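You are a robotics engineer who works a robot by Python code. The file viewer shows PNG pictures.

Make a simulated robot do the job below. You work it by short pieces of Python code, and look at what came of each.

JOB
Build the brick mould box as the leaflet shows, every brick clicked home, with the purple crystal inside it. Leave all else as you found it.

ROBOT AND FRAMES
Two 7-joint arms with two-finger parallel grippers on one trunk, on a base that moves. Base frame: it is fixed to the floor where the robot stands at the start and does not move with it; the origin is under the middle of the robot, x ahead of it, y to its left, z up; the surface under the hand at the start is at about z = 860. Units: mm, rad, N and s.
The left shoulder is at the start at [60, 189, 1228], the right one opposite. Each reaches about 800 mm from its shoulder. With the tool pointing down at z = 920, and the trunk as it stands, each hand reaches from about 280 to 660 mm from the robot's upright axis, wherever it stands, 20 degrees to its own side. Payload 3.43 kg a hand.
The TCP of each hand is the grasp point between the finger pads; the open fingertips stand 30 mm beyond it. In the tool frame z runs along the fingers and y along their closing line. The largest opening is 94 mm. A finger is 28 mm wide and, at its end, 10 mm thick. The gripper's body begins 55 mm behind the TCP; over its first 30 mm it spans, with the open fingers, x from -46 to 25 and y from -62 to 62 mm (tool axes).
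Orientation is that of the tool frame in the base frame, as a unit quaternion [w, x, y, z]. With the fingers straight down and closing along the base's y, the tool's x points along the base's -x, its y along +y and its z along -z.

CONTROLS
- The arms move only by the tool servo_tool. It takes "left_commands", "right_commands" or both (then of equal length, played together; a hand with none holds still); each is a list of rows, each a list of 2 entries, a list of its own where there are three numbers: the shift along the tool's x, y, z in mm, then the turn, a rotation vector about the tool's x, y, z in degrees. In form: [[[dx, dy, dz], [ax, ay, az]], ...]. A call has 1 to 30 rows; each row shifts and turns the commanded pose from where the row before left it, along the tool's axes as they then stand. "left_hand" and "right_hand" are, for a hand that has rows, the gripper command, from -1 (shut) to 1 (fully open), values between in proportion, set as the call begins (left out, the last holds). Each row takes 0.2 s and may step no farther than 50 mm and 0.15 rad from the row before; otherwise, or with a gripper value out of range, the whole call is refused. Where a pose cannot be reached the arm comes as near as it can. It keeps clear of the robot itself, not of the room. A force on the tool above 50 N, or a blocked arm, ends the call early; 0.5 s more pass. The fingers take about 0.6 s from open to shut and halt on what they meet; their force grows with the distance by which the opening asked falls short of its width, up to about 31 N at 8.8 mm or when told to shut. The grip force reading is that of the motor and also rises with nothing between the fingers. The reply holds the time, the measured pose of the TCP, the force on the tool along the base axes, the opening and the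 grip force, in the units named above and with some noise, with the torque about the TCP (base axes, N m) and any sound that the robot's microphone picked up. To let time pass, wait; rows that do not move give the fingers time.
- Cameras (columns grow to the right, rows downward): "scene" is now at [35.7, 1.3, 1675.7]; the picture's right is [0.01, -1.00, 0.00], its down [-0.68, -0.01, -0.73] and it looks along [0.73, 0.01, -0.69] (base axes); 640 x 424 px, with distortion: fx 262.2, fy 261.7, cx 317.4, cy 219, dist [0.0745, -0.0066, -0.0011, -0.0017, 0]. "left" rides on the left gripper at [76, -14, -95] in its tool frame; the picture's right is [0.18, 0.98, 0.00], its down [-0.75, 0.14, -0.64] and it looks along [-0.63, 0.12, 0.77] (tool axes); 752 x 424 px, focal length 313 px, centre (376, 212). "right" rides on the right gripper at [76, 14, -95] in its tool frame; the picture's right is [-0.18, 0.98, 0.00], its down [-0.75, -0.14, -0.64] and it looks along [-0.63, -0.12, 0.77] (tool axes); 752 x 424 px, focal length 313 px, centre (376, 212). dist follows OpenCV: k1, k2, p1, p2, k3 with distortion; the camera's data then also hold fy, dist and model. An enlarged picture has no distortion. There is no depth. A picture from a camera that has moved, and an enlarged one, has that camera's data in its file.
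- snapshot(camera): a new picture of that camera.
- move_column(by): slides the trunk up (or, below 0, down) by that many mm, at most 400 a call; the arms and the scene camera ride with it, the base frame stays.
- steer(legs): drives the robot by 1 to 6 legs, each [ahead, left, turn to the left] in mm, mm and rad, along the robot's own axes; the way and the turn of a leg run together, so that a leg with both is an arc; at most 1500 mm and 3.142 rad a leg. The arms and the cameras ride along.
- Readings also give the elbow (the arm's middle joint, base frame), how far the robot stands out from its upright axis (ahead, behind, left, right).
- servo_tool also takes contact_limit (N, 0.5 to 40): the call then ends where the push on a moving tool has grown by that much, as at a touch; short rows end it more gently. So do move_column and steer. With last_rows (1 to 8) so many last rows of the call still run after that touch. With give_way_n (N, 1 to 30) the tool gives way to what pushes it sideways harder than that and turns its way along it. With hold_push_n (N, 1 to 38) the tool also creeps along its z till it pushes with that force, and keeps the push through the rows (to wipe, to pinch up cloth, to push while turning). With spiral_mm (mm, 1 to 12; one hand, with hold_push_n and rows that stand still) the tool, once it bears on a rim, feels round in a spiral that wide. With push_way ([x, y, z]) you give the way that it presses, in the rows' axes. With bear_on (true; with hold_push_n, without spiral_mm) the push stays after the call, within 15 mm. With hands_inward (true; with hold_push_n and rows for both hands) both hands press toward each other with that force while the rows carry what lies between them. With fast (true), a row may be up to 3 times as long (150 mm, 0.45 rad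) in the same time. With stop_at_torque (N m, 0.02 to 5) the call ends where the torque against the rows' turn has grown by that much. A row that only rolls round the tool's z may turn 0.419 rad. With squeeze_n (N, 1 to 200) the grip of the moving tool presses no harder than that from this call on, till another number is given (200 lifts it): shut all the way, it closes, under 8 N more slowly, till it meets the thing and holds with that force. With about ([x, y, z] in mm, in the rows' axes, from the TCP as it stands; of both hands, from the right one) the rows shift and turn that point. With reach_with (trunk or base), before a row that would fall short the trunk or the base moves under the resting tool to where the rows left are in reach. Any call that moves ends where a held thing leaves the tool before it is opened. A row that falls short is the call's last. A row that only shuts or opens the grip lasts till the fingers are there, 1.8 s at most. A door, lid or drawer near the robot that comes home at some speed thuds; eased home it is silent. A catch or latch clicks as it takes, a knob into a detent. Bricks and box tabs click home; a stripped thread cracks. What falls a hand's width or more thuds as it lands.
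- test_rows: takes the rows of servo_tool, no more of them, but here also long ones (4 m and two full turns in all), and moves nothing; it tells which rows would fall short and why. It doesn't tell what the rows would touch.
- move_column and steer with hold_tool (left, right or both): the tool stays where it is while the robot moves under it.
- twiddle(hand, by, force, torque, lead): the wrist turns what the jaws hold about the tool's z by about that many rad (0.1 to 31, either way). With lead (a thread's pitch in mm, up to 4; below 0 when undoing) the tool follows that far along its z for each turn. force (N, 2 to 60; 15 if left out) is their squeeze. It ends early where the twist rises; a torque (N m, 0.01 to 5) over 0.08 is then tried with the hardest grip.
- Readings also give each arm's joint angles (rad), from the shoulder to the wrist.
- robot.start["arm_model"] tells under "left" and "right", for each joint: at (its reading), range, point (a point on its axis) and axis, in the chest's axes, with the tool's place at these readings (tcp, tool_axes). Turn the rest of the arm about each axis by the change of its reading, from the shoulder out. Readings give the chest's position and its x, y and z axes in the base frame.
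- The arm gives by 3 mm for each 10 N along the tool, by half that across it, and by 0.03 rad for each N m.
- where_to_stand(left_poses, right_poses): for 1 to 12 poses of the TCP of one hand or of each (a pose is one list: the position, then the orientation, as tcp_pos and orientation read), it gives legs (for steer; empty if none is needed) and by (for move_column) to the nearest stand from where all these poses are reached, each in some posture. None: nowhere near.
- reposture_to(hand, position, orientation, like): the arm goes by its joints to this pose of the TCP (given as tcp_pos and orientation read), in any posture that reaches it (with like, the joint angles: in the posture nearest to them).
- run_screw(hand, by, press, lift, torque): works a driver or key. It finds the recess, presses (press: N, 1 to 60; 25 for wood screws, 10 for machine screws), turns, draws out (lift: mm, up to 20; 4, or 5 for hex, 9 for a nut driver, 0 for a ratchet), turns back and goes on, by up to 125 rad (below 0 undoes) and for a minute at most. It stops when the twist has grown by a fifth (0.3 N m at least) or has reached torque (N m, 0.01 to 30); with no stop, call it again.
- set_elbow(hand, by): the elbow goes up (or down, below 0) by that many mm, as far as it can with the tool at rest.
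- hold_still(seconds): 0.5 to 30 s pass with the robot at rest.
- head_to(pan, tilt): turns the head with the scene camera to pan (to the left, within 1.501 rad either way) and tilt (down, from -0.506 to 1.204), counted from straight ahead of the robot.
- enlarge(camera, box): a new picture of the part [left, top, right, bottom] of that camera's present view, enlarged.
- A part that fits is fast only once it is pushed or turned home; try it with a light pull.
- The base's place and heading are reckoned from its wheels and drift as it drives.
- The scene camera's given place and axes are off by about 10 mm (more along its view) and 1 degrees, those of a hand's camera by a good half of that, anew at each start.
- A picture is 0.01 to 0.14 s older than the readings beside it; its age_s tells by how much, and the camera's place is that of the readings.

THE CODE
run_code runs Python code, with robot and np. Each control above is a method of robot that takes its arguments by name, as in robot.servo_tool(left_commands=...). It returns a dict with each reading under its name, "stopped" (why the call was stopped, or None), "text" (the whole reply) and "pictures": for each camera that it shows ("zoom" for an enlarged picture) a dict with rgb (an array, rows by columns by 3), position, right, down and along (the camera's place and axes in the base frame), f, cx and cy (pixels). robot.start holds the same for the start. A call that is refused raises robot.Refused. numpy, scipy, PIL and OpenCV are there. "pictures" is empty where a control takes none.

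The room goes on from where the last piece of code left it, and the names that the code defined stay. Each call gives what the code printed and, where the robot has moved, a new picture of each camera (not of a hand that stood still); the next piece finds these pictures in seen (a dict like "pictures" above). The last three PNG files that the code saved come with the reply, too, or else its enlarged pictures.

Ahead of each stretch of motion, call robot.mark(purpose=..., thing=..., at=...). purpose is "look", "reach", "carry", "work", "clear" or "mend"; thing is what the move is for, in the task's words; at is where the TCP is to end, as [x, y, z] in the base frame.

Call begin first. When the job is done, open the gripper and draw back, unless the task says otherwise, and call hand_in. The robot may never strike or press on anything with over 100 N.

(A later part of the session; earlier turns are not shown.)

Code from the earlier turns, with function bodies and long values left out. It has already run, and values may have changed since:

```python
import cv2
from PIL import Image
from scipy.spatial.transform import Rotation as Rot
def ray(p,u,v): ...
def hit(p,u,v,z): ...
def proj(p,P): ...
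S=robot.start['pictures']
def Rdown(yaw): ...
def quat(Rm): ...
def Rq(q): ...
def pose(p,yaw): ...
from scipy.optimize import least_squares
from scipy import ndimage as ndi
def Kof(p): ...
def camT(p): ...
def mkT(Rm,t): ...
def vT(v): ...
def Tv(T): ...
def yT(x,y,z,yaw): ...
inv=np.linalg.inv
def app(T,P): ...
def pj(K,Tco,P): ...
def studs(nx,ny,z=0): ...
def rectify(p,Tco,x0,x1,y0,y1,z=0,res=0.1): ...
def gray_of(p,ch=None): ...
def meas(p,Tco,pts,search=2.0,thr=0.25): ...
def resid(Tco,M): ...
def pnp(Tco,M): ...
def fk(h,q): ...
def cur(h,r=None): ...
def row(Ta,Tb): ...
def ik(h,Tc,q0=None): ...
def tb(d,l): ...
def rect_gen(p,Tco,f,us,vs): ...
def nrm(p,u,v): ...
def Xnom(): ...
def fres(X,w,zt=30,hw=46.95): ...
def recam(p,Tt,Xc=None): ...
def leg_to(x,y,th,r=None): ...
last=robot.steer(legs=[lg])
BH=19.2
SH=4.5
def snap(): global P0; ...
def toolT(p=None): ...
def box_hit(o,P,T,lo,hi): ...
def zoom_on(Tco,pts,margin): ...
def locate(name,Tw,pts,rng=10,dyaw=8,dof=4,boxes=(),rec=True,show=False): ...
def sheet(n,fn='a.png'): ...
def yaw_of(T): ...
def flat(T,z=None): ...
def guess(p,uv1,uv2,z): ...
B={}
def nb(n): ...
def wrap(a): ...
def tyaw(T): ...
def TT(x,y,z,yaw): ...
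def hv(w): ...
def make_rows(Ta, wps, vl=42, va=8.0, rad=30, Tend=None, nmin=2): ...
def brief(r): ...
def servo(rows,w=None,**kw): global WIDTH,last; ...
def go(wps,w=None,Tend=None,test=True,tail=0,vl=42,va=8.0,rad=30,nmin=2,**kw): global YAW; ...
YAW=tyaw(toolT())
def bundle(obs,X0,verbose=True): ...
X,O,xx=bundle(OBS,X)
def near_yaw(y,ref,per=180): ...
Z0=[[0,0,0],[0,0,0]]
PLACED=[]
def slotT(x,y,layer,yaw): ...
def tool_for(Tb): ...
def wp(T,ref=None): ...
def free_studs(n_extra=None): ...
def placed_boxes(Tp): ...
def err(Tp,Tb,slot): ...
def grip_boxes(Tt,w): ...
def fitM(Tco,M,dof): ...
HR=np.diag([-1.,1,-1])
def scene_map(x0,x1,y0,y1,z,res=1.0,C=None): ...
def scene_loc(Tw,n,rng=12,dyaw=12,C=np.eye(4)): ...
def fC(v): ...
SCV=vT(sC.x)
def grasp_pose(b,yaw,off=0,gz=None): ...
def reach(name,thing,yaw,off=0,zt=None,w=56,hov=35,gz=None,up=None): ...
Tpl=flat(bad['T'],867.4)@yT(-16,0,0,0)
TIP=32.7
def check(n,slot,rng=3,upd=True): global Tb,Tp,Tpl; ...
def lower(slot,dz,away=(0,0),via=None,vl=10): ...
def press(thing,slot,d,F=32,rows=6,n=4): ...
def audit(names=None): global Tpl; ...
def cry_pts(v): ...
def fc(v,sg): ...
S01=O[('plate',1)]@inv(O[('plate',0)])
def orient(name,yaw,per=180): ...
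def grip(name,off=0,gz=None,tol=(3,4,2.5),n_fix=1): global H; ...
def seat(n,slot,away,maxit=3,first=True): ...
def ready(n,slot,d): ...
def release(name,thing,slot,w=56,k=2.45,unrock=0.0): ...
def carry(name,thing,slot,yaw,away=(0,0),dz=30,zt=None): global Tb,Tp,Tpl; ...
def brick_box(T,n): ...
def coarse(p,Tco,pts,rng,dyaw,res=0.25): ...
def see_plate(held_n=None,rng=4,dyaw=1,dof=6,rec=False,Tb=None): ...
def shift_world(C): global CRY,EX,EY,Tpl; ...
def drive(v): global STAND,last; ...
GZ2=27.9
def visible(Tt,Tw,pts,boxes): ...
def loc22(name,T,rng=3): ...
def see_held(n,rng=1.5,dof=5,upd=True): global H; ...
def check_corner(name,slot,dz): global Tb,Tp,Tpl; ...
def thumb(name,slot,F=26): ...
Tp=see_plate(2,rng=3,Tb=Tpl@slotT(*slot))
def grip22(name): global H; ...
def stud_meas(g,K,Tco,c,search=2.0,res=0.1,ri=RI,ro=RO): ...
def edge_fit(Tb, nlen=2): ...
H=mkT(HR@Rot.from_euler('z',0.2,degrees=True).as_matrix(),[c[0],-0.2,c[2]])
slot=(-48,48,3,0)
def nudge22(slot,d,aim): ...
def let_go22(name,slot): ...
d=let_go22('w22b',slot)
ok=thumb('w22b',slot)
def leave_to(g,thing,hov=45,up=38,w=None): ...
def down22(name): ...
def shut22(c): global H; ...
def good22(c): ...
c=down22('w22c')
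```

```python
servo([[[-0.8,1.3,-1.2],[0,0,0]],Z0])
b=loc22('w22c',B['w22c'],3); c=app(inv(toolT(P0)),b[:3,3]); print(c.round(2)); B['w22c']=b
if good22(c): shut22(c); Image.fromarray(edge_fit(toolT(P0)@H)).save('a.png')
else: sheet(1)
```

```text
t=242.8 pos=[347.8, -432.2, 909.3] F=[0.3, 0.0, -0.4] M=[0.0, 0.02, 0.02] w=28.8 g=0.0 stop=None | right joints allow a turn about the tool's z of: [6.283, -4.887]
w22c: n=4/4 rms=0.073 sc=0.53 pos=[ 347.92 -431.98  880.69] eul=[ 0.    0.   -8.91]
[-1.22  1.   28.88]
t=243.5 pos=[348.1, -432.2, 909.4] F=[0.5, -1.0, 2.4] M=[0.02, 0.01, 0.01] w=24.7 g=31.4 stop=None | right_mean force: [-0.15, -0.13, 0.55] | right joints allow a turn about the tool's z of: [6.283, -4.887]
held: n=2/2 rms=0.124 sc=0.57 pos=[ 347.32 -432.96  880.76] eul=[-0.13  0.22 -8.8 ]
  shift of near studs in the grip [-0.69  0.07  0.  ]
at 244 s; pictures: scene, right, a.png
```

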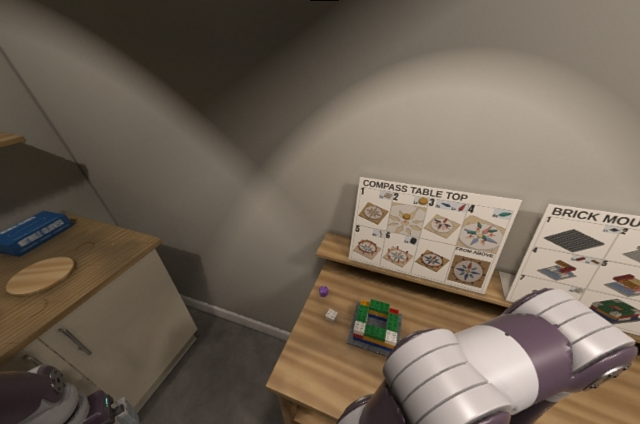

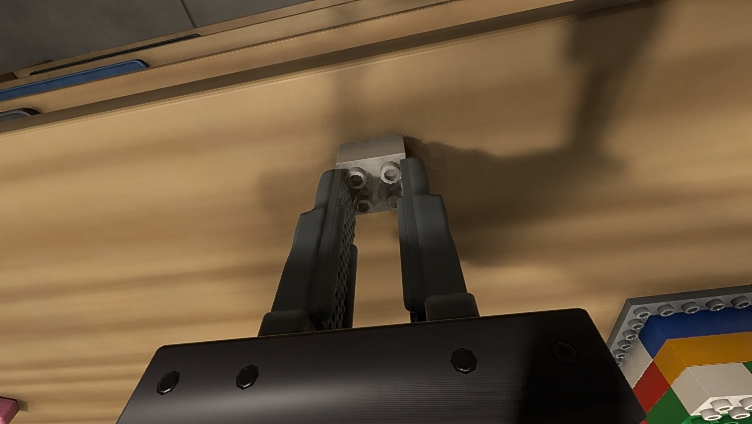

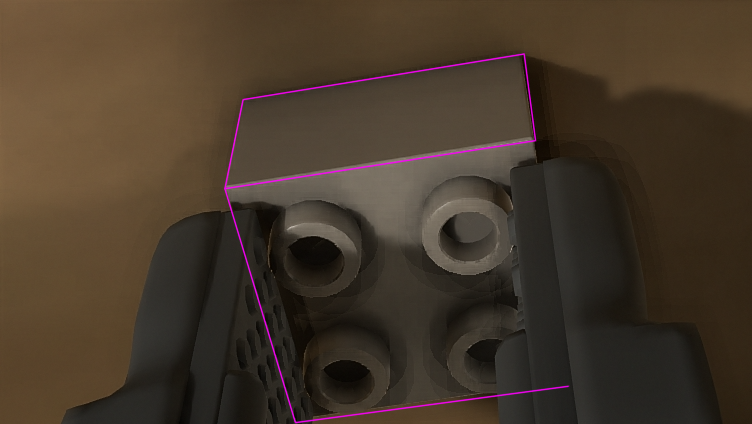

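```python
H[0,3]+=0.65
slot=(48,-48,3,0)
carry('w22c','white 2x2 brick',slot,-6,away=(1.8,-1.8),dz=29,zt=1003)
lower(slot,5.0,away=(-0.2,0.1),via=(1.8,-1.8,16),vl=8)
d=check(2,slot); sheet(2)
```

```text
t=246.5 pos=[654.0, -278.7, 984.0] F=[-0.1, -0.6, 0.4] M=[0.01, 0.01, 0.01] w=24.7 g=31.2 stop=None | right joints allow a turn about the tool's z of: [2.967, -2.967]
held: n=2/2 rms=0.150 sc=0.50 pos=[ 654.44 -279.09  956.03] eul=[-0.34 -0.31 -6.42]
  shift of near studs in the grip [-0.05 -0.02  0.  ]
plate: n=26/26 rms=0.071 sc=0.62 pos=[ 609.24 -224.41  868.02] eul=[-0.26  0.13 -6.66]
  brick in plate frame: dx,dy,dz [ 3.09 -1.54 30.29] tilt/yaw (brick axes) [-0.08 -0.44 -0.31]
t=247.7 pos=[651.3, -275.9, 959.8] F=[-0.2, -0.1, 0.6] M=[-0.03, 0.02, 0.0] w=24.7 g=31.0 stop=None | right joints allow a turn about the tool's z of: [2.967, -2.967]
held: n=2/2 rms=0.119 sc=0.52 pos=[ 652.91 -277.48  932.36] eul=[-0.36 -0.1  -5.91]
  shift of near studs in the grip [-0.05 -0.03  0.  ]
plate: n=27/27 rms=0.075 sc=0.60 pos=[ 609.48 -225.19  867.45] eul=[-0.22  0.13 -6.46]
  brick in plate frame: dx,dy,dz [0.94 0.63 7.24] tilt/yaw (brick axes) [-0.14 -0.24  0.04]
at 248 s; pictures: scene, right, a.png
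```

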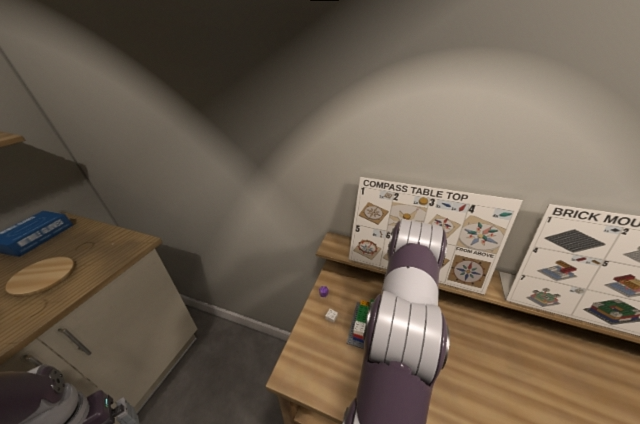

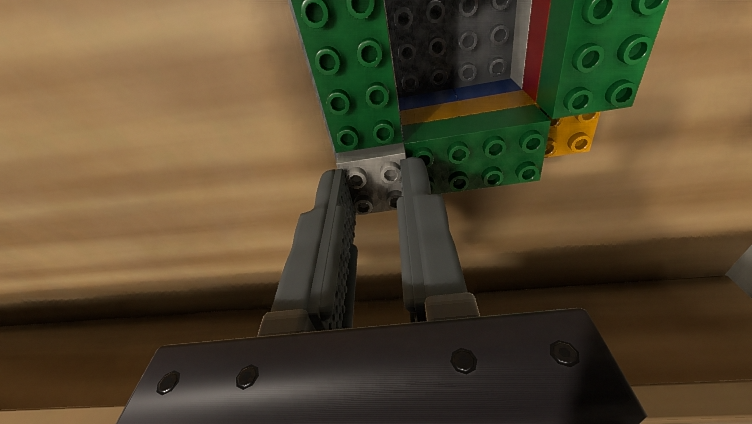

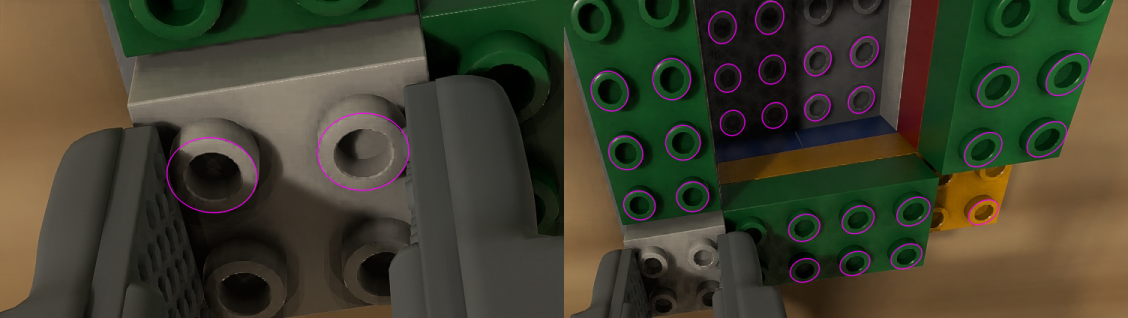

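```python
d=nudge22(slot,d,(-0.2,0.3,4.7))
assert np.abs(d[:2]).max()<0.8 and d[2]<6.2
d=let_go22('w22c',slot); sheet(2)
```

```text
t=248.2 pos=[651.2, -276.6, 958.7] F=[1.8, 0.5, 1.6] M=[0.03, -0.03, 0.01] w=24.7 g=30.8 stop=None | right joints allow a turn about the tool's z of: [2.967, -2.967]
held: n=2/2 rms=0.123 sc=0.52 pos=[ 650.85 -277.03  929.11] eul=[-0.23 -0.17 -6.15]
  shift of near studs in the grip [-0.03 -0.02  0.  ]
plate: n=28/28 rms=0.079 sc=0.60 pos=[ 609.09 -224.48  867.21] eul=[-0.15  0.05 -6.6 ]
  brick in plate frame: dx,dy,dz [-0.5   0.4   4.22] tilt/yaw (brick axes) [-0.08 -0.22  0.03]
t=248.8 pos=[650.5, -276.9, 958.1] F=[-0.4, -0.2, 3.7] M=[0.07, 0.03, -0.03] w=30.6 g=0.0 stop=None | right_mean force: [0.8, 0.24, 2.89] | right joints allow a turn about the tool's z of: [2.967, -2.967]
t=249.7 pos=[650.5, -277.2, 965.3] F=[-0.7, -0.1, -0.8] M=[-0.01, 0.04, 0.0] w=30.6 g=0.0 stop=None | right joints allow a turn about the tool's z of: [2.967, -2.967]
plate: n=27/28 rms=0.073 sc=0.61 pos=[ 608.74 -224.15  868.62] eul=[-0.32  0.15 -6.34]
w22c: n=4/4 rms=0.105 sc=0.60 pos=[ 651.09 -276.45  929.93] eul=[-0.32  0.16 -6.01]
  tips over the seat [-1.37 -0.65  6.39]
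  brick in plate frame: dx,dy,dz [-0.3   0.36  3.57] tilt/yaw (brick axes) [-0.    0.    0.32]
at 250 s; pictures: scene, right, a.png
```

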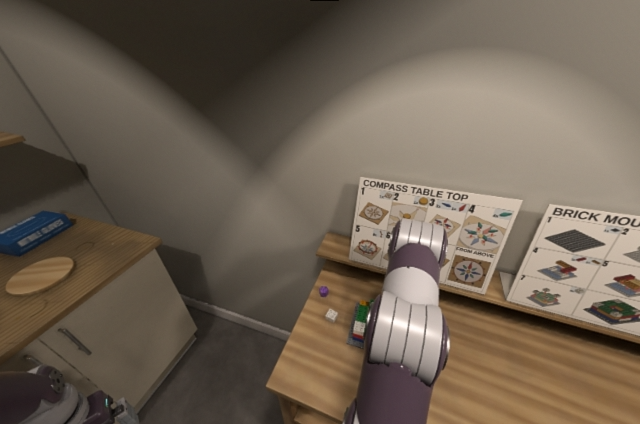

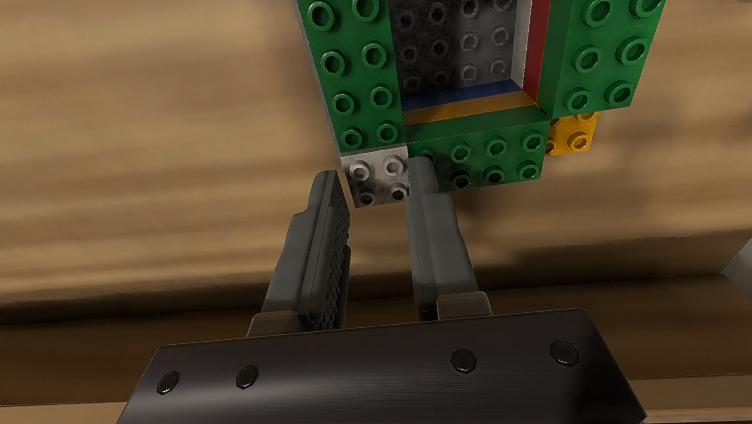

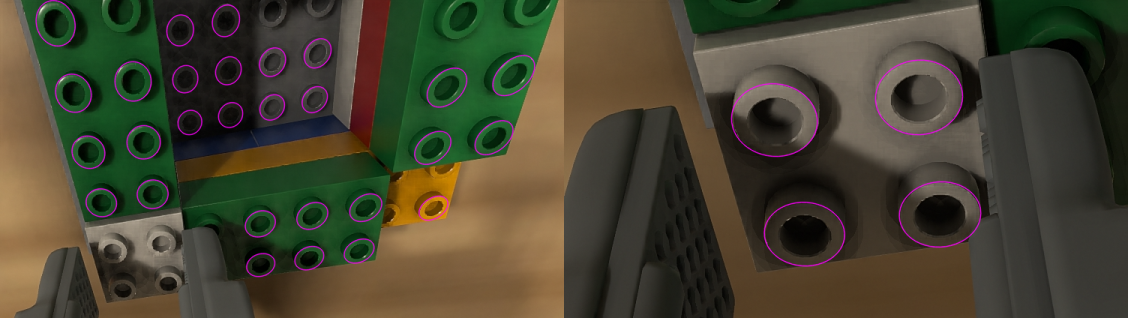

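```python
ok=thumb('w22c',slot); assert ok
PLACED.append(('w22c',2,*slot))
orient('w22a',-18,90)
leave_to(grasp_pose(B['w22a'],-18,0,GZ2),'white 2x2 brick')
B['w22a']=loc22('w22a',B['w22a'],10)
c=down22('w22a')
if good22(c): shut22(c); Image.fromarray(edge_fit(toolT(P0)@H)).save('a.png')
else: sheet(2)
```

```text
t=250.4 pos=[651.8, -275.0, 964.5] F=[0.2, 1.1, 0.2] M=[-0.01, -0.03, -0.01] w=3.0 g=0.2 stop=None | right joints allow a turn about the tool's z of: [2.967, -2.967]
t=251.9 pos=[653.4, -276.4, 958.3] F=[-0.9, -0.1, 25.8] M=[0.05, 0.21, -0.02] w=3.0 g=0.3 stop=None | right_mean force: [-0.54, 0.04, 15.46] | right joints allow a turn about the tool's z of: [2.967, -2.967] | heard: click
t=254.2 pos=[616.7, -67.5, 951.5] F=[0.8, 0.9, -0.6] M=[-0.02, -0.01, -0.01] w=3.4 g=0.1 stop=None | right joints allow a turn about the tool's z of: [2.269, -3.491]
w22a: n=2/2 rms=0.084 sc=0.68 pos=[620.83 -73.55 880.36] eul=[  0.     0.   -18.61]
t=255.6 pos=[622.2, -75.3, 908.7] F=[0.7, 0.3, 2.8] M=[0.05, -0.02, 0.01] w=29.2 g=0.1 stop=None | right joints allow a turn about the tool's z of: [2.269, -3.491]
w22a: n=4/4 rms=0.086 sc=0.48 pos=[621.17 -74.38 881.21] eul=[ -0.     0.   -18.49]
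  brick in tool [ 1.36  1.47 28.62] Fz 2.8
at 256 s; pictures: scene, right, a.png
```

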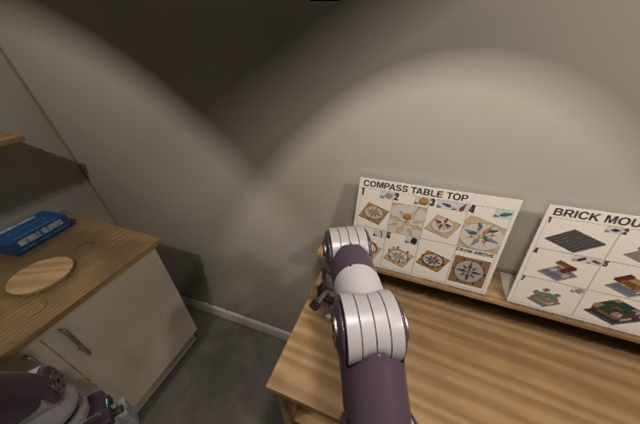

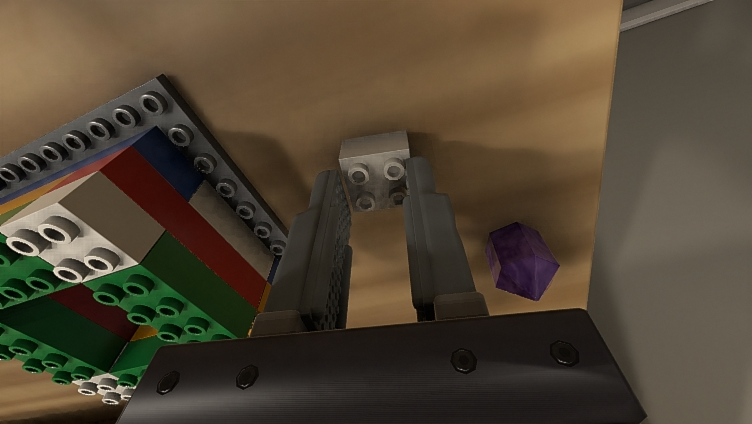

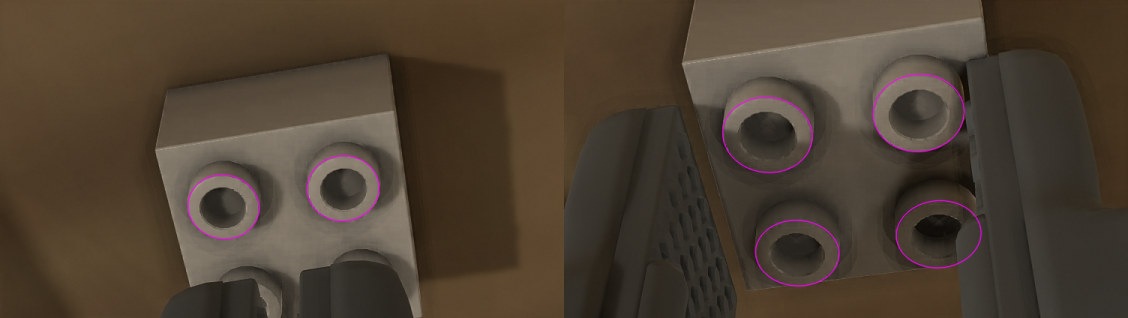

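```python
servo([[[0.8,1.5,-1.5],[0,0,0]],Z0])
b=loc22('w22a',B['w22a'],3); c=app(inv(toolT(P0)),b[:3,3]); print(c.round(2)); B['w22a']=b
zc2=recam(robot.enlarge(camera='right',box=[445,212,605,302])['pictures']['zoom'],toolT(P0)); Tp_c2=see_plate(None,rng=6); Zref2=b[2,3]
if good22(c): shut22(c); Image.fromarray(edge_fit(toolT(P0)@H)).save('a.png')
else: sheet(2)
Image.fromarray(np.clip((zc2['rgb']/255.)**0.6*255*1.5,0,255).astype(np.uint8)).save('b.png')
```

```text
t=256.2 pos=[622.5, -73.2, 910.3] F=[0.2, 0.9, -0.2] M=[-0.01, -0.01, 0.02] w=29.1 g=0.1 stop=None | right joints allow a turn about the tool's z of: [2.269, -3.491]
w22a: n=4/4 rms=0.078 sc=0.49 pos=[620.32 -73.03 880.62] eul=[ -0.     0.   -18.53]
[ 1.5   1.22 29.1 ]
plate: n=30/30 rms=0.093 sc=0.63 pos=[ 607.76 -222.9   867.95] eul=[ 0.01  0.11 -6.35]
t=256.7 pos=[622.7, -73.2, 910.5] F=[-0.5, 0.2, 0.2] M=[-0.03, -0.01, 0.01] w=24.7 g=31.4 stop=None | right_mean force: [0.26, -0.1, 0.62] | right joints allow a turn about the tool's z of: [2.269, -3.491]
held: n=2/2 rms=0.067 sc=0.53 pos=[620.24 -74.41 880.88] eul=[ -0.22  -0.02 -18.34]
  shift of near studs in the grip [0.3  0.02 0.  ]
at 257 s; pictures: scene, right, a.png, b.png
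```

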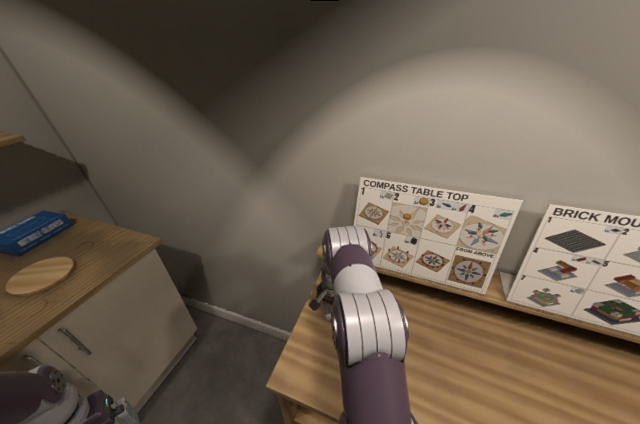

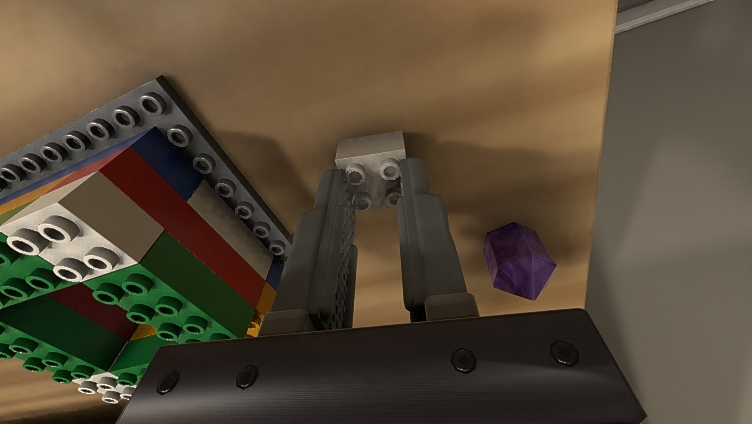

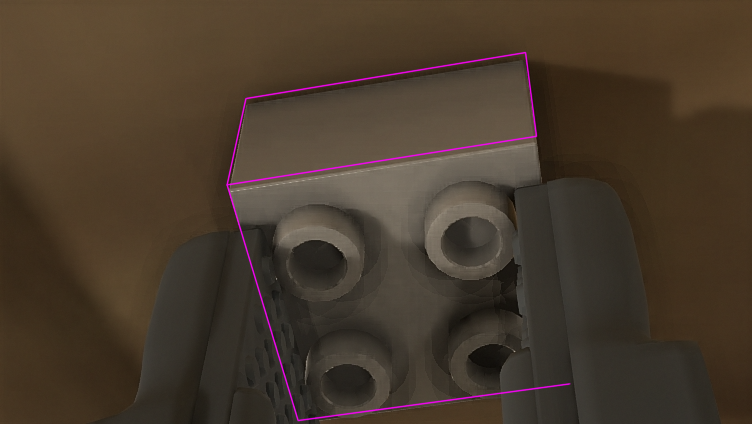

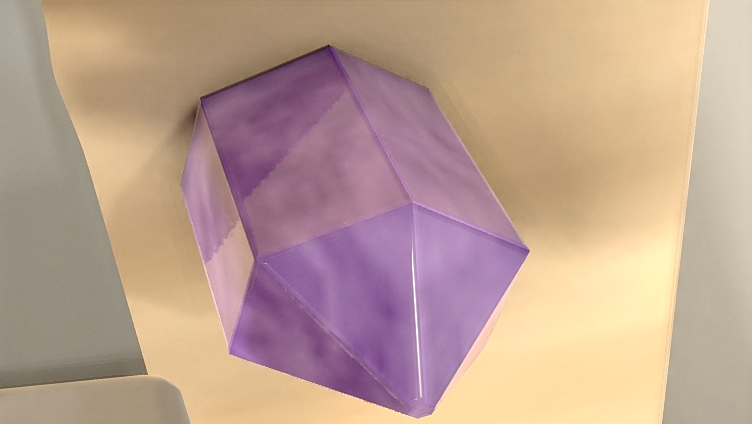

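```python
H[0,3]-=0.3
slot=(48,48,3,0)
carry('w22a','white 2x2 brick',slot,-6,away=(1.8,1.8),dz=29,zt=1001)
lower(slot,5.0,away=(-0.2,-0.1),via=(1.8,1.8,16),vl=8)
d=check(2,slot); sheet(2)
```

```text
t=258.5 pos=[665.2, -179.5, 985.0] F=[0.5, 0.2, 0.1] M=[0.0, 0.0, 0.02] w=24.7 g=31.1 stop=None | right joints allow a turn about the tool's z of: [2.793, -3.142]
held: n=2/2 rms=0.090 sc=0.50 pos=[ 664.47 -180.53  955.13] eul=[-0.12 -0.15 -6.82]
  shift of near studs in the grip [-0.02 -0.11  0.  ]
plate: n=39/39 rms=0.091 sc=0.62 pos=[ 608.04 -224.24  867.73] eul=[-0.12  0.02 -6.51]
  brick in plate frame: dx,dy,dz [ 3.11  1.77 29.92] tilt/yaw (brick axes) [-0.   -0.17 -0.3 ]
t=259.9 pos=[662.5, -179.2, 960.4] F=[-0.2, -0.3, 0.8] M=[-0.02, -0.02, -0.02] w=24.7 g=31.1 stop=None | right joints allow a turn about the tool's z of: [2.793, -3.142]
held: n=2/2 rms=0.073 sc=0.51 pos=[ 660.53 -181.68  930.8 ] eul=[-0.01 -0.15 -6.34]
  shift of near studs in the grip [-0.01 -0.12 -0.  ]
plate: n=39/39 rms=0.092 sc=0.62 pos=[ 607.82 -224.19  867.82] eul=[-0.03  0.03 -6.43]
  brick in plate frame: dx,dy,dz [-0.41  0.24  5.43] tilt/yaw (brick axes) [ 0.02 -0.18  0.19]
at 260 s; pictures: scene, right, a.png
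```

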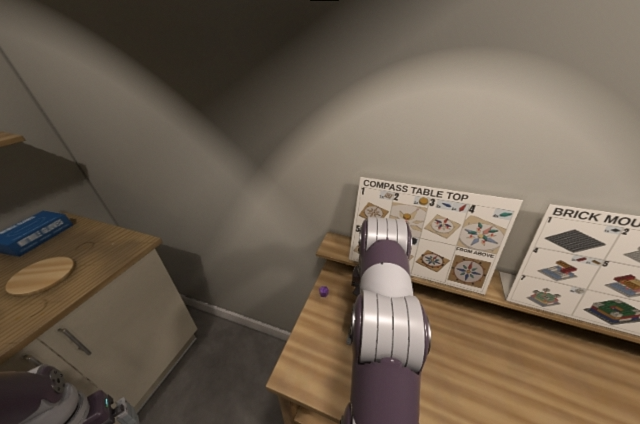

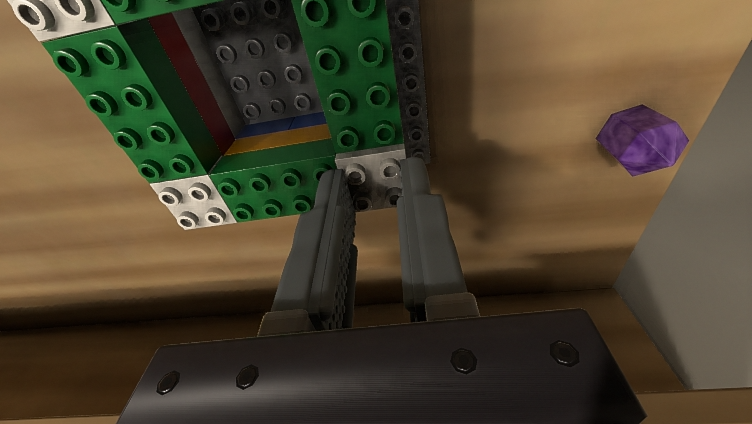

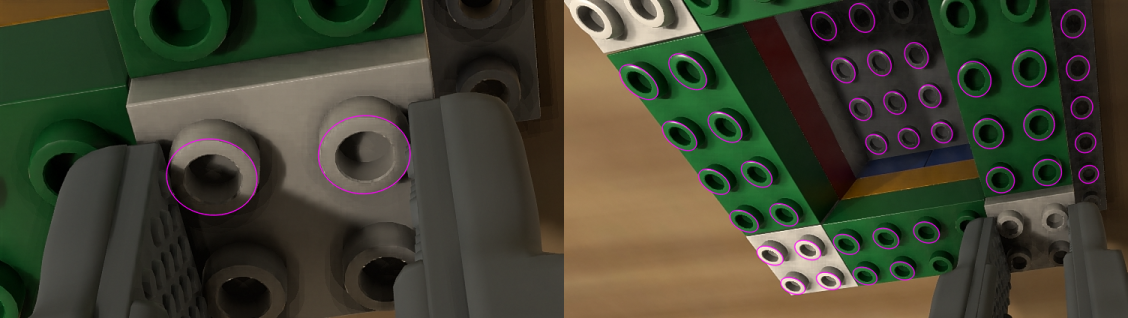

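```python
d=let_go22('w22a',slot)
assert np.abs(d[:2]).max()<0.7 and d[2]<4.3
ok=thumb('w22a',slot); print(ok)
Tp=see_plate(2,rng=3,Tb=Tpl@slotT(*slot)); Tpl=flat(Tp); print(app(inv(Tp@slotT(*slot))@toolT(P0),[0,0,TIP]).round(2))
zc3=recam(robot.enlarge(camera='right',box=[570,85,752,188])['pictures']['zoom'],toolT(P0)); Tp_c3=Tp.copy()
Image.fromarray(np.clip((zc3['rgb']/255.)**0.6*255*1.3,0,255).astype(np.uint8)).save('b.png')
```

```text
t=260.5 pos=[663.1, -179.0, 958.9] F=[0.6, -0.1, -0.3] M=[0.0, 0.01, 0.0] w=30.7 g=0.1 stop=None | right_mean force: [0.0, 0.15, 0.07] | right joints allow a turn about the tool's z of: [2.793, -3.142]
t=261.2 pos=[662.8, -179.1, 965.9] F=[0.3, 0.3, 0.6] M=[-0.01, -0.03, 0.02] w=30.7 g=0.0 stop=None | right joints allow a turn about the tool's z of: [2.793, -3.142]
plate: n=39/39 rms=0.094 sc=0.62 pos=[ 608.15 -223.12  869.36] eul=[-0.03  0.13 -6.36]
w22a: n=4/4 rms=0.128 sc=0.61 pos=[ 660.78 -180.69  931.04] eul=[-0.03  0.13 -6.22]
  tips over the seat [0.24 0.61 7.27]
  brick in plate frame: dx,dy,dz [-0.53 -0.03  4.22] tilt/yaw (brick axes) [-0.    0.    0.13]
t=261.9 pos=[662.8, -179.6, 966.3] F=[0.6, 0.5, 0.0] M=[-0.02, 0.01, -0.01] w=3.0 g=0.2 stop=None | right joints allow a turn about the tool's z of: [2.793, -3.142]
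t=263.4 pos=[662.1, -180.2, 957.4] F=[-2.9, -2.3, 26.2] M=[-0.05, 0.2, -0.01] w=3.1 g=1.0 stop=None | right_mean force: [-1.73, -0.73, 14.75] | right joints allow a turn about the tool's z of: [2.793, -3.142] | heard: click
True
plate: n=42/43 rms=0.097 sc=0.62 pos=[ 607.88 -223.01  868.87] eul=[-0.11  0.09 -6.37]
[0.28 0.03 0.1 ]
at 263 s; pictures: scene, right, b.png
```

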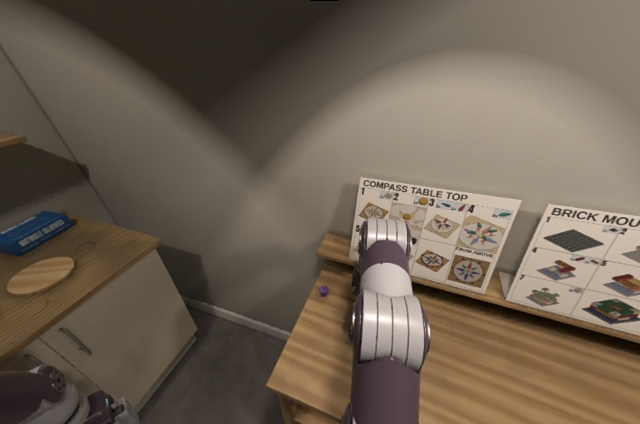

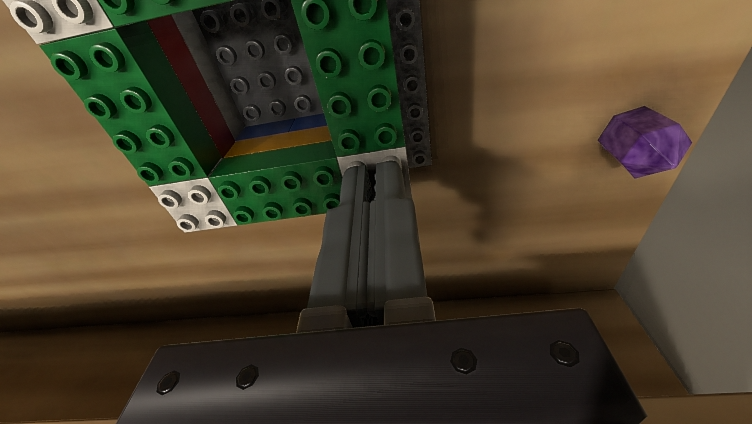

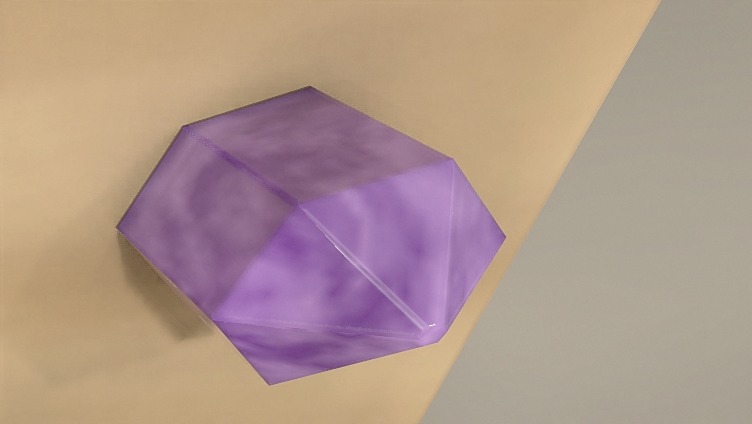

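```python
PLACED.append(('w22a',2,*slot))
ZTp=13.0-BH-SH   # table in the plate frame
def cry_pts(v):
    x,y,yw,r0,r1,h1,h2=v; a=np.radians(yw-60*np.arange(6)); u=np.stack([np.cos(a),np.sin(a),0*a],1)
    return np.array([x,y,ZTp])+u*r0,np.array([x,y,ZTp+h1])+u*r1,np.array([x,y,ZTp+h2])
V=[(zc3,flat(Tp_c3),{0:(117,228),1:(185,125),2:(310,86)},{0:(215,320),1:(300,205),2:(453,158),3:(505,237),5:(270,385)},(432,335)),
   (zc2,flat(Tp_c2),{0:(181,186),1:(201,97),2:(329,44),3:(429,89)},{0:(229,353),1:(258,260),2:(413,204),3:(529,251)},(420,410))]
def fc(v):
    b_,t_,ap=cry_pts(v[:7]); R=[]
    for k,(p,T,bo,to,a_) in enumerate(V):
        o=np.r_[v[7:10]]*k
        for i,q in bo.items(): R.append(proj(p,app(T,b_[i]+o))[0]-q)
        for i,q in to.items(): R.append(proj(p,app(T,t_[i]+o))[0]-q)
        R.append(proj(p,app(T,ap+o))[0]-a_)
    return np.r_[np.concatenate(R),v[7:10]*2]
c0=app(inv(Tpl),[709,-24,0]); s=least_squares(fc,[c0[0],c0[1],-79,17,18,28,43,0,0,0]); print(s.x.round(2),np.abs(s.fun).max().round(1)); CR=s.x[:7]
print('world',app(Tpl,[CR[0],CR[1],ZTp]).round(1),CR[2]+yaw_of(Tpl))
zf=robot.enlarge(camera='right',box=[220,150,530,325])['pictures']['zoom']
us=np.arange(-30,30,0.1); vs=np.arange(-45,38,0.1)
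im=rect_gen(zf,inv(X),lambda U,V_:np.stack([np.full_like(U,13),U,V_],-1),us,vs); im=np.clip((im/255.)**0.6*255*1.2,0,255).astype(np.uint8).copy()
for y in (-16.5,-11.5,-1.5,1.5,11.5,16.5): cv2.line(im,(int((y+30)*10),0),(int((y+30)*10),830),(255,0,0),1)
for z in range(-40,40,10): cv2.line(im,(0,int((z+45)*10)),(600,int((z+45)*10)),(255,255,0) if z in(0,30) else (0,120,255),1)
Image.fromarray(im).save('a.png')
```

```text
[ 8.0240e+01  2.0595e+02 -7.8680e+01  1.6940e+01  1.7860e+01  2.7930e+01
  4.2740e+01 -5.0000e-02 -4.4000e-01  3.4000e-01] 1.9
world [710.5 -27.2 858.2] -85.04229781481651
at 263 s; pictures: a.png
```

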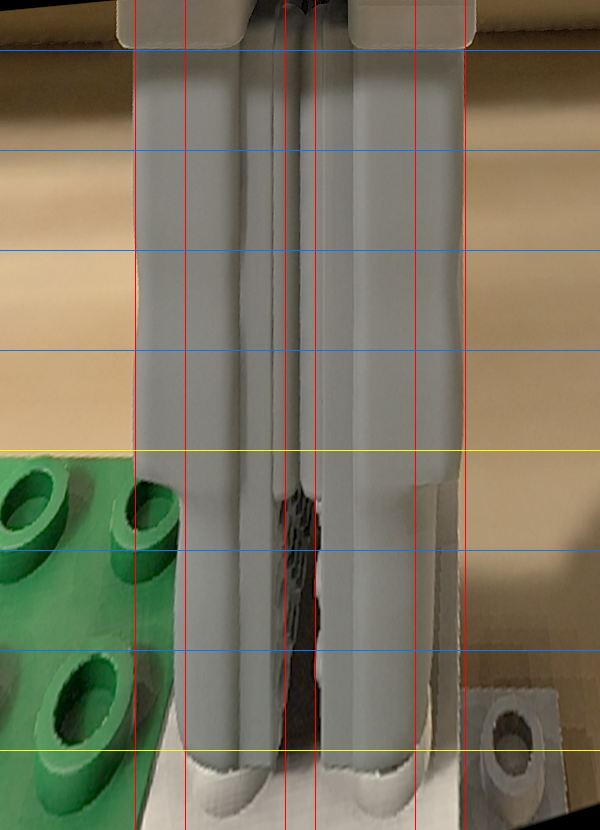

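```python
def fixscene(p,W=np.eye(4)):
    T=W@camT(p)@SCV; q=dict(p); q.update(position=T[:3,3],right=T[:3,0],down=T[:3,1],along=T[:3,2]); return q
def tri(L):
    A=np.zeros((3,3)); b_=np.zeros(3)
    for p,uv in L:
        d=ray(p,*uv); M_=np.eye(3)-np.outer(d,d); A+=M_; b_+=M_@p['position']
    return np.linalg.solve(A,b_)
ps=robot.snapshot(camera='scene')['pictures']['scene']
zs=robot.enlarge(camera='scene',box=[295,220,395,286])['pictures']['zoom']
p0=fixscene(S['scene'],S01); p1=fixscene(ps)
print('shelf corner',tri([(p0,(314,222)),(p1,(317,252))]).round())
for z in (920,950,980): print(z,hit(p1,317,252,z).round())
print('crystal',hit(p1,324,292,875).round())
```

```text
shelf corner [811.  21. 967.]
920 [865.  33. 920.]
950 [835.  26. 950.]
980 [805.  19. 980.]
crystal [705. -28. 875.]
at 263 s; pictures: 1072_zoom.png
```

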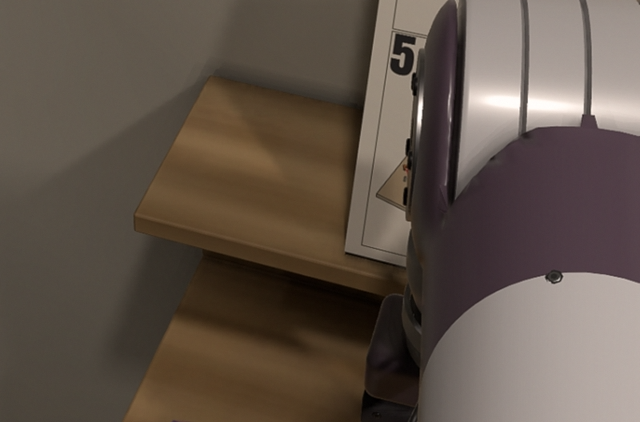

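```python
Ts=toolT(); sink=last['right_wrist_force'][2]/2.3
Cw=Tpl@yT(CR[0],CR[1],ZTp,0); DEL=6.0; hz=CR[5]-DEL+TIP
yawc=CR[2]+yaw_of(Tpl)+60; g=(Cw[0,3],Cw[1,3],Cw[2,3]+hz,yawc); print(g)
robot.mark(purpose='clear',thing='white 2x2 brick',at=[float(Ts[0,3]),float(Ts[1,3]),float(Ts[2,3]+20)])
servo([[[0,0,-sink-2],[0,0,0]],[[0,0,-18],[0,0,0]]])
robot.mark(purpose='reach',thing='purple crystal',at=[float(q) for q in g[:3]])
Ts=toolT()
go([(g[0],g[1],Ts[2,3]+3,g[3]),(g[0],g[1],g[2]+32,g[3])],w=54,tail=1,rad=25)
zc4=recam(robot.enlarge(camera='right',box=[290,85,470,187])['pictures']['zoom'],toolT(P0))
def draw_cry(p,T,v):
    b_,t_,ap=cry_pts(v); im=np.clip((p['rgb']/255.)**0.7*255*1.3,0,255).astype(np.uint8).copy()
    for P in list(b_)+list(t_)+[ap]:
        uv=proj(p,app(T,P))[0]; cv2.circle(im,(int(uv[0]),int(uv[1])),3,(0,255,0),-1)
    print(proj(p,app(T,b_)).round().tolist(),proj(p,app(T,t_)).round().tolist(),proj(p,app(T,ap)).round().tolist())
    return im
Tp4=see_plate(None,rng=6)
Image.fromarray(draw_cry(zc4,flat(Tp4),CR)).save('a.png')
```

```text
(np.float64(710.4616607588691), np.float64(-27.22105061881672), np.float64(912.7976897930484), np.float64(-25.042297814816507))
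t=264.4 pos=[660.8, -178.8, 976.8] F=[0.9, 0.0, 1.1] M=[-0.01, 0.0, 0.03] w=3.3 g=0.1 stop=None | right joints allow a turn about the tool's z of: [2.793, -3.142]
t=266.1 pos=[709.3, -26.7, 947.2] F=[-0.4, -0.7, -0.2] M=[0.04, 0.02, 0.01] w=54.6 g=0.0 stop=None | right joints allow a turn about the tool's z of: [2.094, -3.665]
plate: n=26/26 rms=0.068 sc=0.66 pos=[ 607.01 -222.79  868.31] eul=[ 0.04  0.02 -6.31]
[[288.0, 266.0], [264.0, 163.0], [352.0, 90.0], [464.0, 130.0], [478.0, 236.0], [391.0, 299.0]] [[273.0, 368.0], [243.0, 252.0], [349.0, 168.0], [482.0, 215.0], [497.0, 335.0], [394.0, 405.0]] [[373.0, 355.0]]
at 266 s; pictures: scene, right, a.png
```

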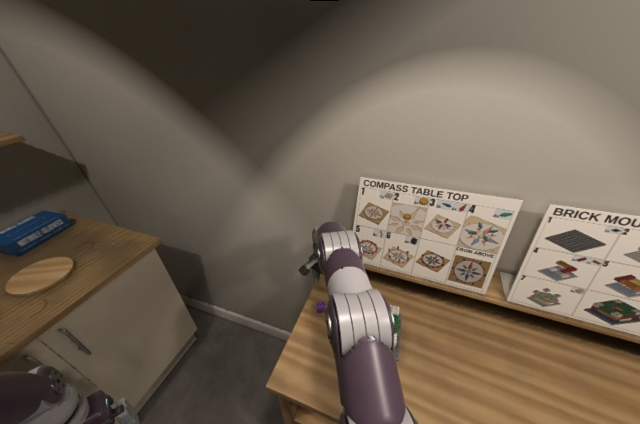

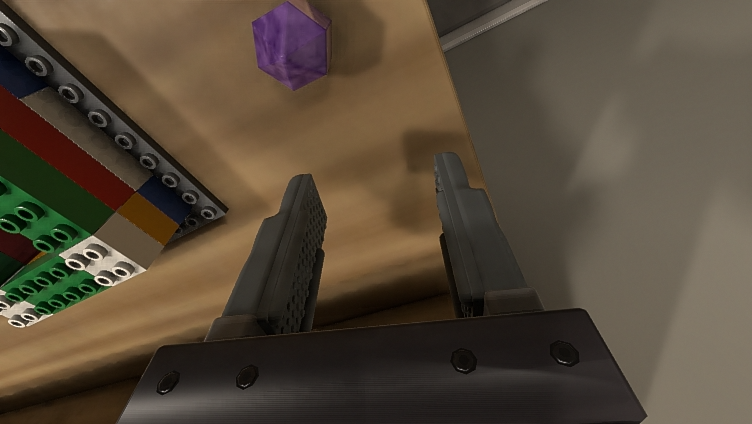

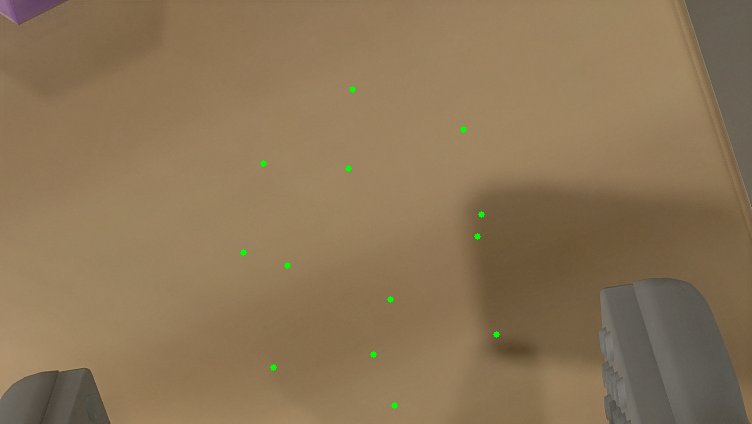

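```python
snap()
zc5=recam(robot.enlarge(camera='right',box=[205,0,385,102])['pictures']['zoom'],toolT(P0))
Image.fromarray(np.clip((zc5['rgb']/255.)**0.7*255*1.3,0,255).astype(np.uint8)).save('a.png')
zs=robot.enlarge(camera='scene',box=[275,270,375,336])['pictures']['zoom']; Image.fromarray(zs['rgb']).save('b.png')
print(hit(recam(P0,toolT(P0)),290,45,886).round(),last['text'][-200:])
```

```text
[642. -28. 886.] stands out: [578.0, 262.0, 264.0, 496.0]
chest position: [28.4, -123.5, 1224.9]
chest axes: [[0.6641, 0.7476, -0.0018], [-0.7476, 0.6641, 0.001], [0.0019, 0.0007, 1.0]]
head pan, tilt: [-0.648, 0.651]
at 266 s; pictures: a.png, b.png
```

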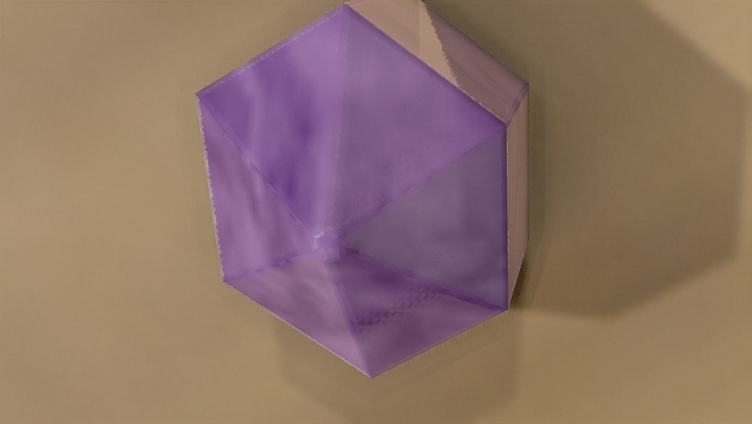

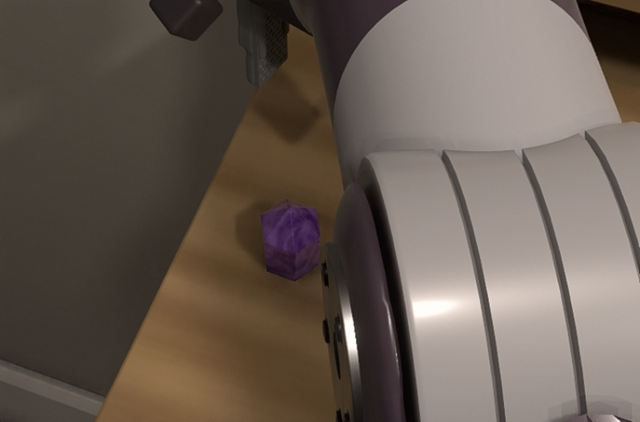

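```python
def fit_cry(p,Tpf,top,bot={},apex=None,v0=None,freez=False):
    v0=CR.copy() if v0 is None else v0
    def f(u):
        v=v0.copy(); v[:3]=u[:3]; b_,t_,ap=cry_pts(v); o=np.array([0,0,u[3]])
        R=[proj(p,app(Tpf,t_[i]+o))[0]-q for i,q in top.items()]+[proj(p,app(Tpf,b_[i]+o))[0]-q for i,q in bot.items()]
        if apex: R.append(proj(p,app(Tpf,ap+o))[0]-apex)
        return np.r_[np.concatenate(R),u[3]*(0.01 if freez else 5)]
    s=least_squares(f,[*v0[:3],0]); print('fit',s.x.round(2),'max px',np.abs(s.fun).max().round(1)); v=v0.copy(); v[:3]=s.x[:3]; return v,s.x[3]
Tpl=flat(Tp4); v0=CR.copy(); v0[:2]=app(inv(Tpl),[642,-28,0])[:2]
CR,dz=fit_cry(zc5,Tpl,{0:(223,281),1:(197,95),2:(344,3),3:(507,124),4:(508,309),5:(372,378)},{3:(529,84)},(328,243),v0)
Cw=Tpl@yT(CR[0],CR[1],ZTp,0); g=(Cw[0,3],Cw[1,3],Cw[2,3]+hz,CR[2]+yaw_of(Tpl)+60); print(g)
robot.mark(purpose='reach',thing='purple crystal',at=[float(q) for q in g[:3]])
go([(g[0],g[1],g[2]+33,g[3]),(g[0],g[1],g[2]+20,g[3])],tail=1,rad=8,vl=30)
Tp4=see_plate(None,rng=6); Tpl=flat(Tp4)
zc6=recam(robot.enlarge(camera='right',box=[285,100,475,207])['pictures']['zoom'],toolT(P0))
Image.fromarray(draw_cry(zc6,Tpl,CR)).save('a.png')
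```

```text
fit [ 14.96 197.   -93.75   0.3 ] max px 1.6
(np.float64(643.5187970947933), np.float64(-28.62688552685279), np.float64(912.2375616624952), np.float64(-40.05648957395327))
t=267.4 pos=[646.9, -28.1, 932.0] F=[-0.3, -0.3, 1.1] M=[0.01, 0.0, -0.01] w=54.6 g=0.1 stop=None | right joints allow a turn about the tool's z of: [1.92, -4.014]
plate: n=31/31 rms=0.071 sc=0.68 pos=[ 607.96 -223.45  867.54] eul=[ 0.06  0.19 -6.22]
[[269.0, 241.0], [243.0, 139.0], [332.0, 66.0], [446.0, 106.0], [461.0, 212.0], [374.0, 275.0]] [[250.0, 351.0], [217.0, 237.0], [324.0, 153.0], [462.0, 199.0], [479.0, 319.0], [374.0, 388.0]] [[349.0, 345.0]]
at 267 s; pictures: scene, right, a.png
```

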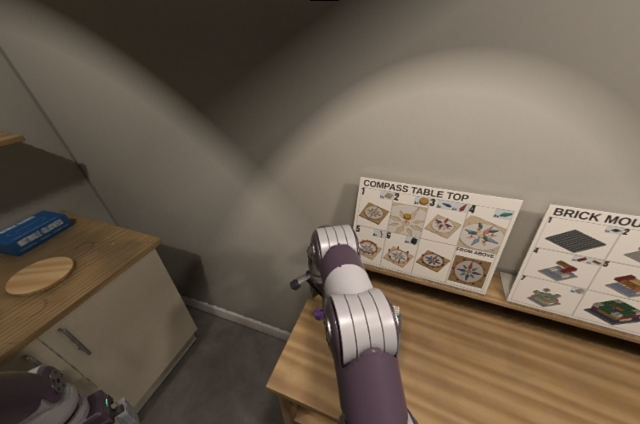

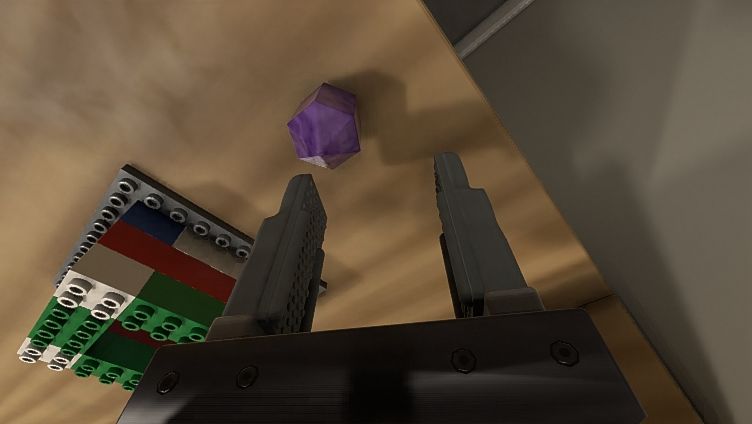

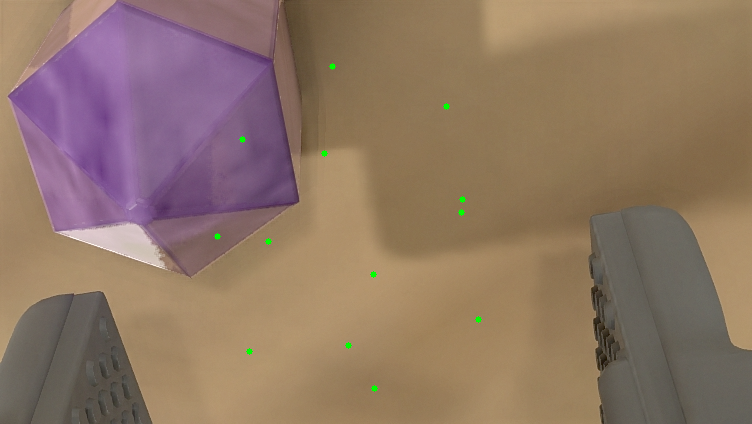

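```python
def cry_blob(p):
    a=p['rgb'].astype(int); m=(a[...,2]>a[...,1]+18)&(a[...,0]>a[...,1]+8)&(a[...,2]>60); m=ndi.binary_opening(m,iterations=2)
    l,n=ndi.label(m); 
    if n==0: return None
    k=np.argmax(ndi.sum(m,l,range(1,n+1)))+1; return np.round(ndi.center_of_mass(l==k)[::-1],1),int((l==k).sum())
print(cry_blob(P0),cry_blob(snap()))
for i in range(2):
    last=robot.hold_still(seconds=0.8); brief(last); print(cry_blob(snap()))
zc7=recam(robot.enlarge(camera='right',box=[230,60,440,178])['pictures']['zoom'],toolT(P0))
Image.fromarray(np.clip((zc7['rgb']/255.)**0.7*255*1.3,0,255).astype(np.uint8)).save('a.png')
```

```text
(array([321.3, 130.1]), 2797) (array([321.1, 129.9]), 2771)
t=268.2 pos=[646.6, -28.3, 932.4] F=[-0.7, 0.3, 0.6] M=[-0.01, -0.04, 0.0] w=54.6 g=0.0 stop=None | right_mean force: [-0.07, -0.05, -0.09]
(array([322.4, 129.5]), 2835)
t=269.0 pos=[646.6, -28.3, 932.4] F=[0.7, 0.5, -0.4] M=[0.02, 0.01, 0.0] w=54.6 g=0.0 stop=None | right_mean force: [0.1, -0.09, -0.16]
(array([322.9, 129.7]), 2921)
at 269 s; pictures: scene, a.png
```

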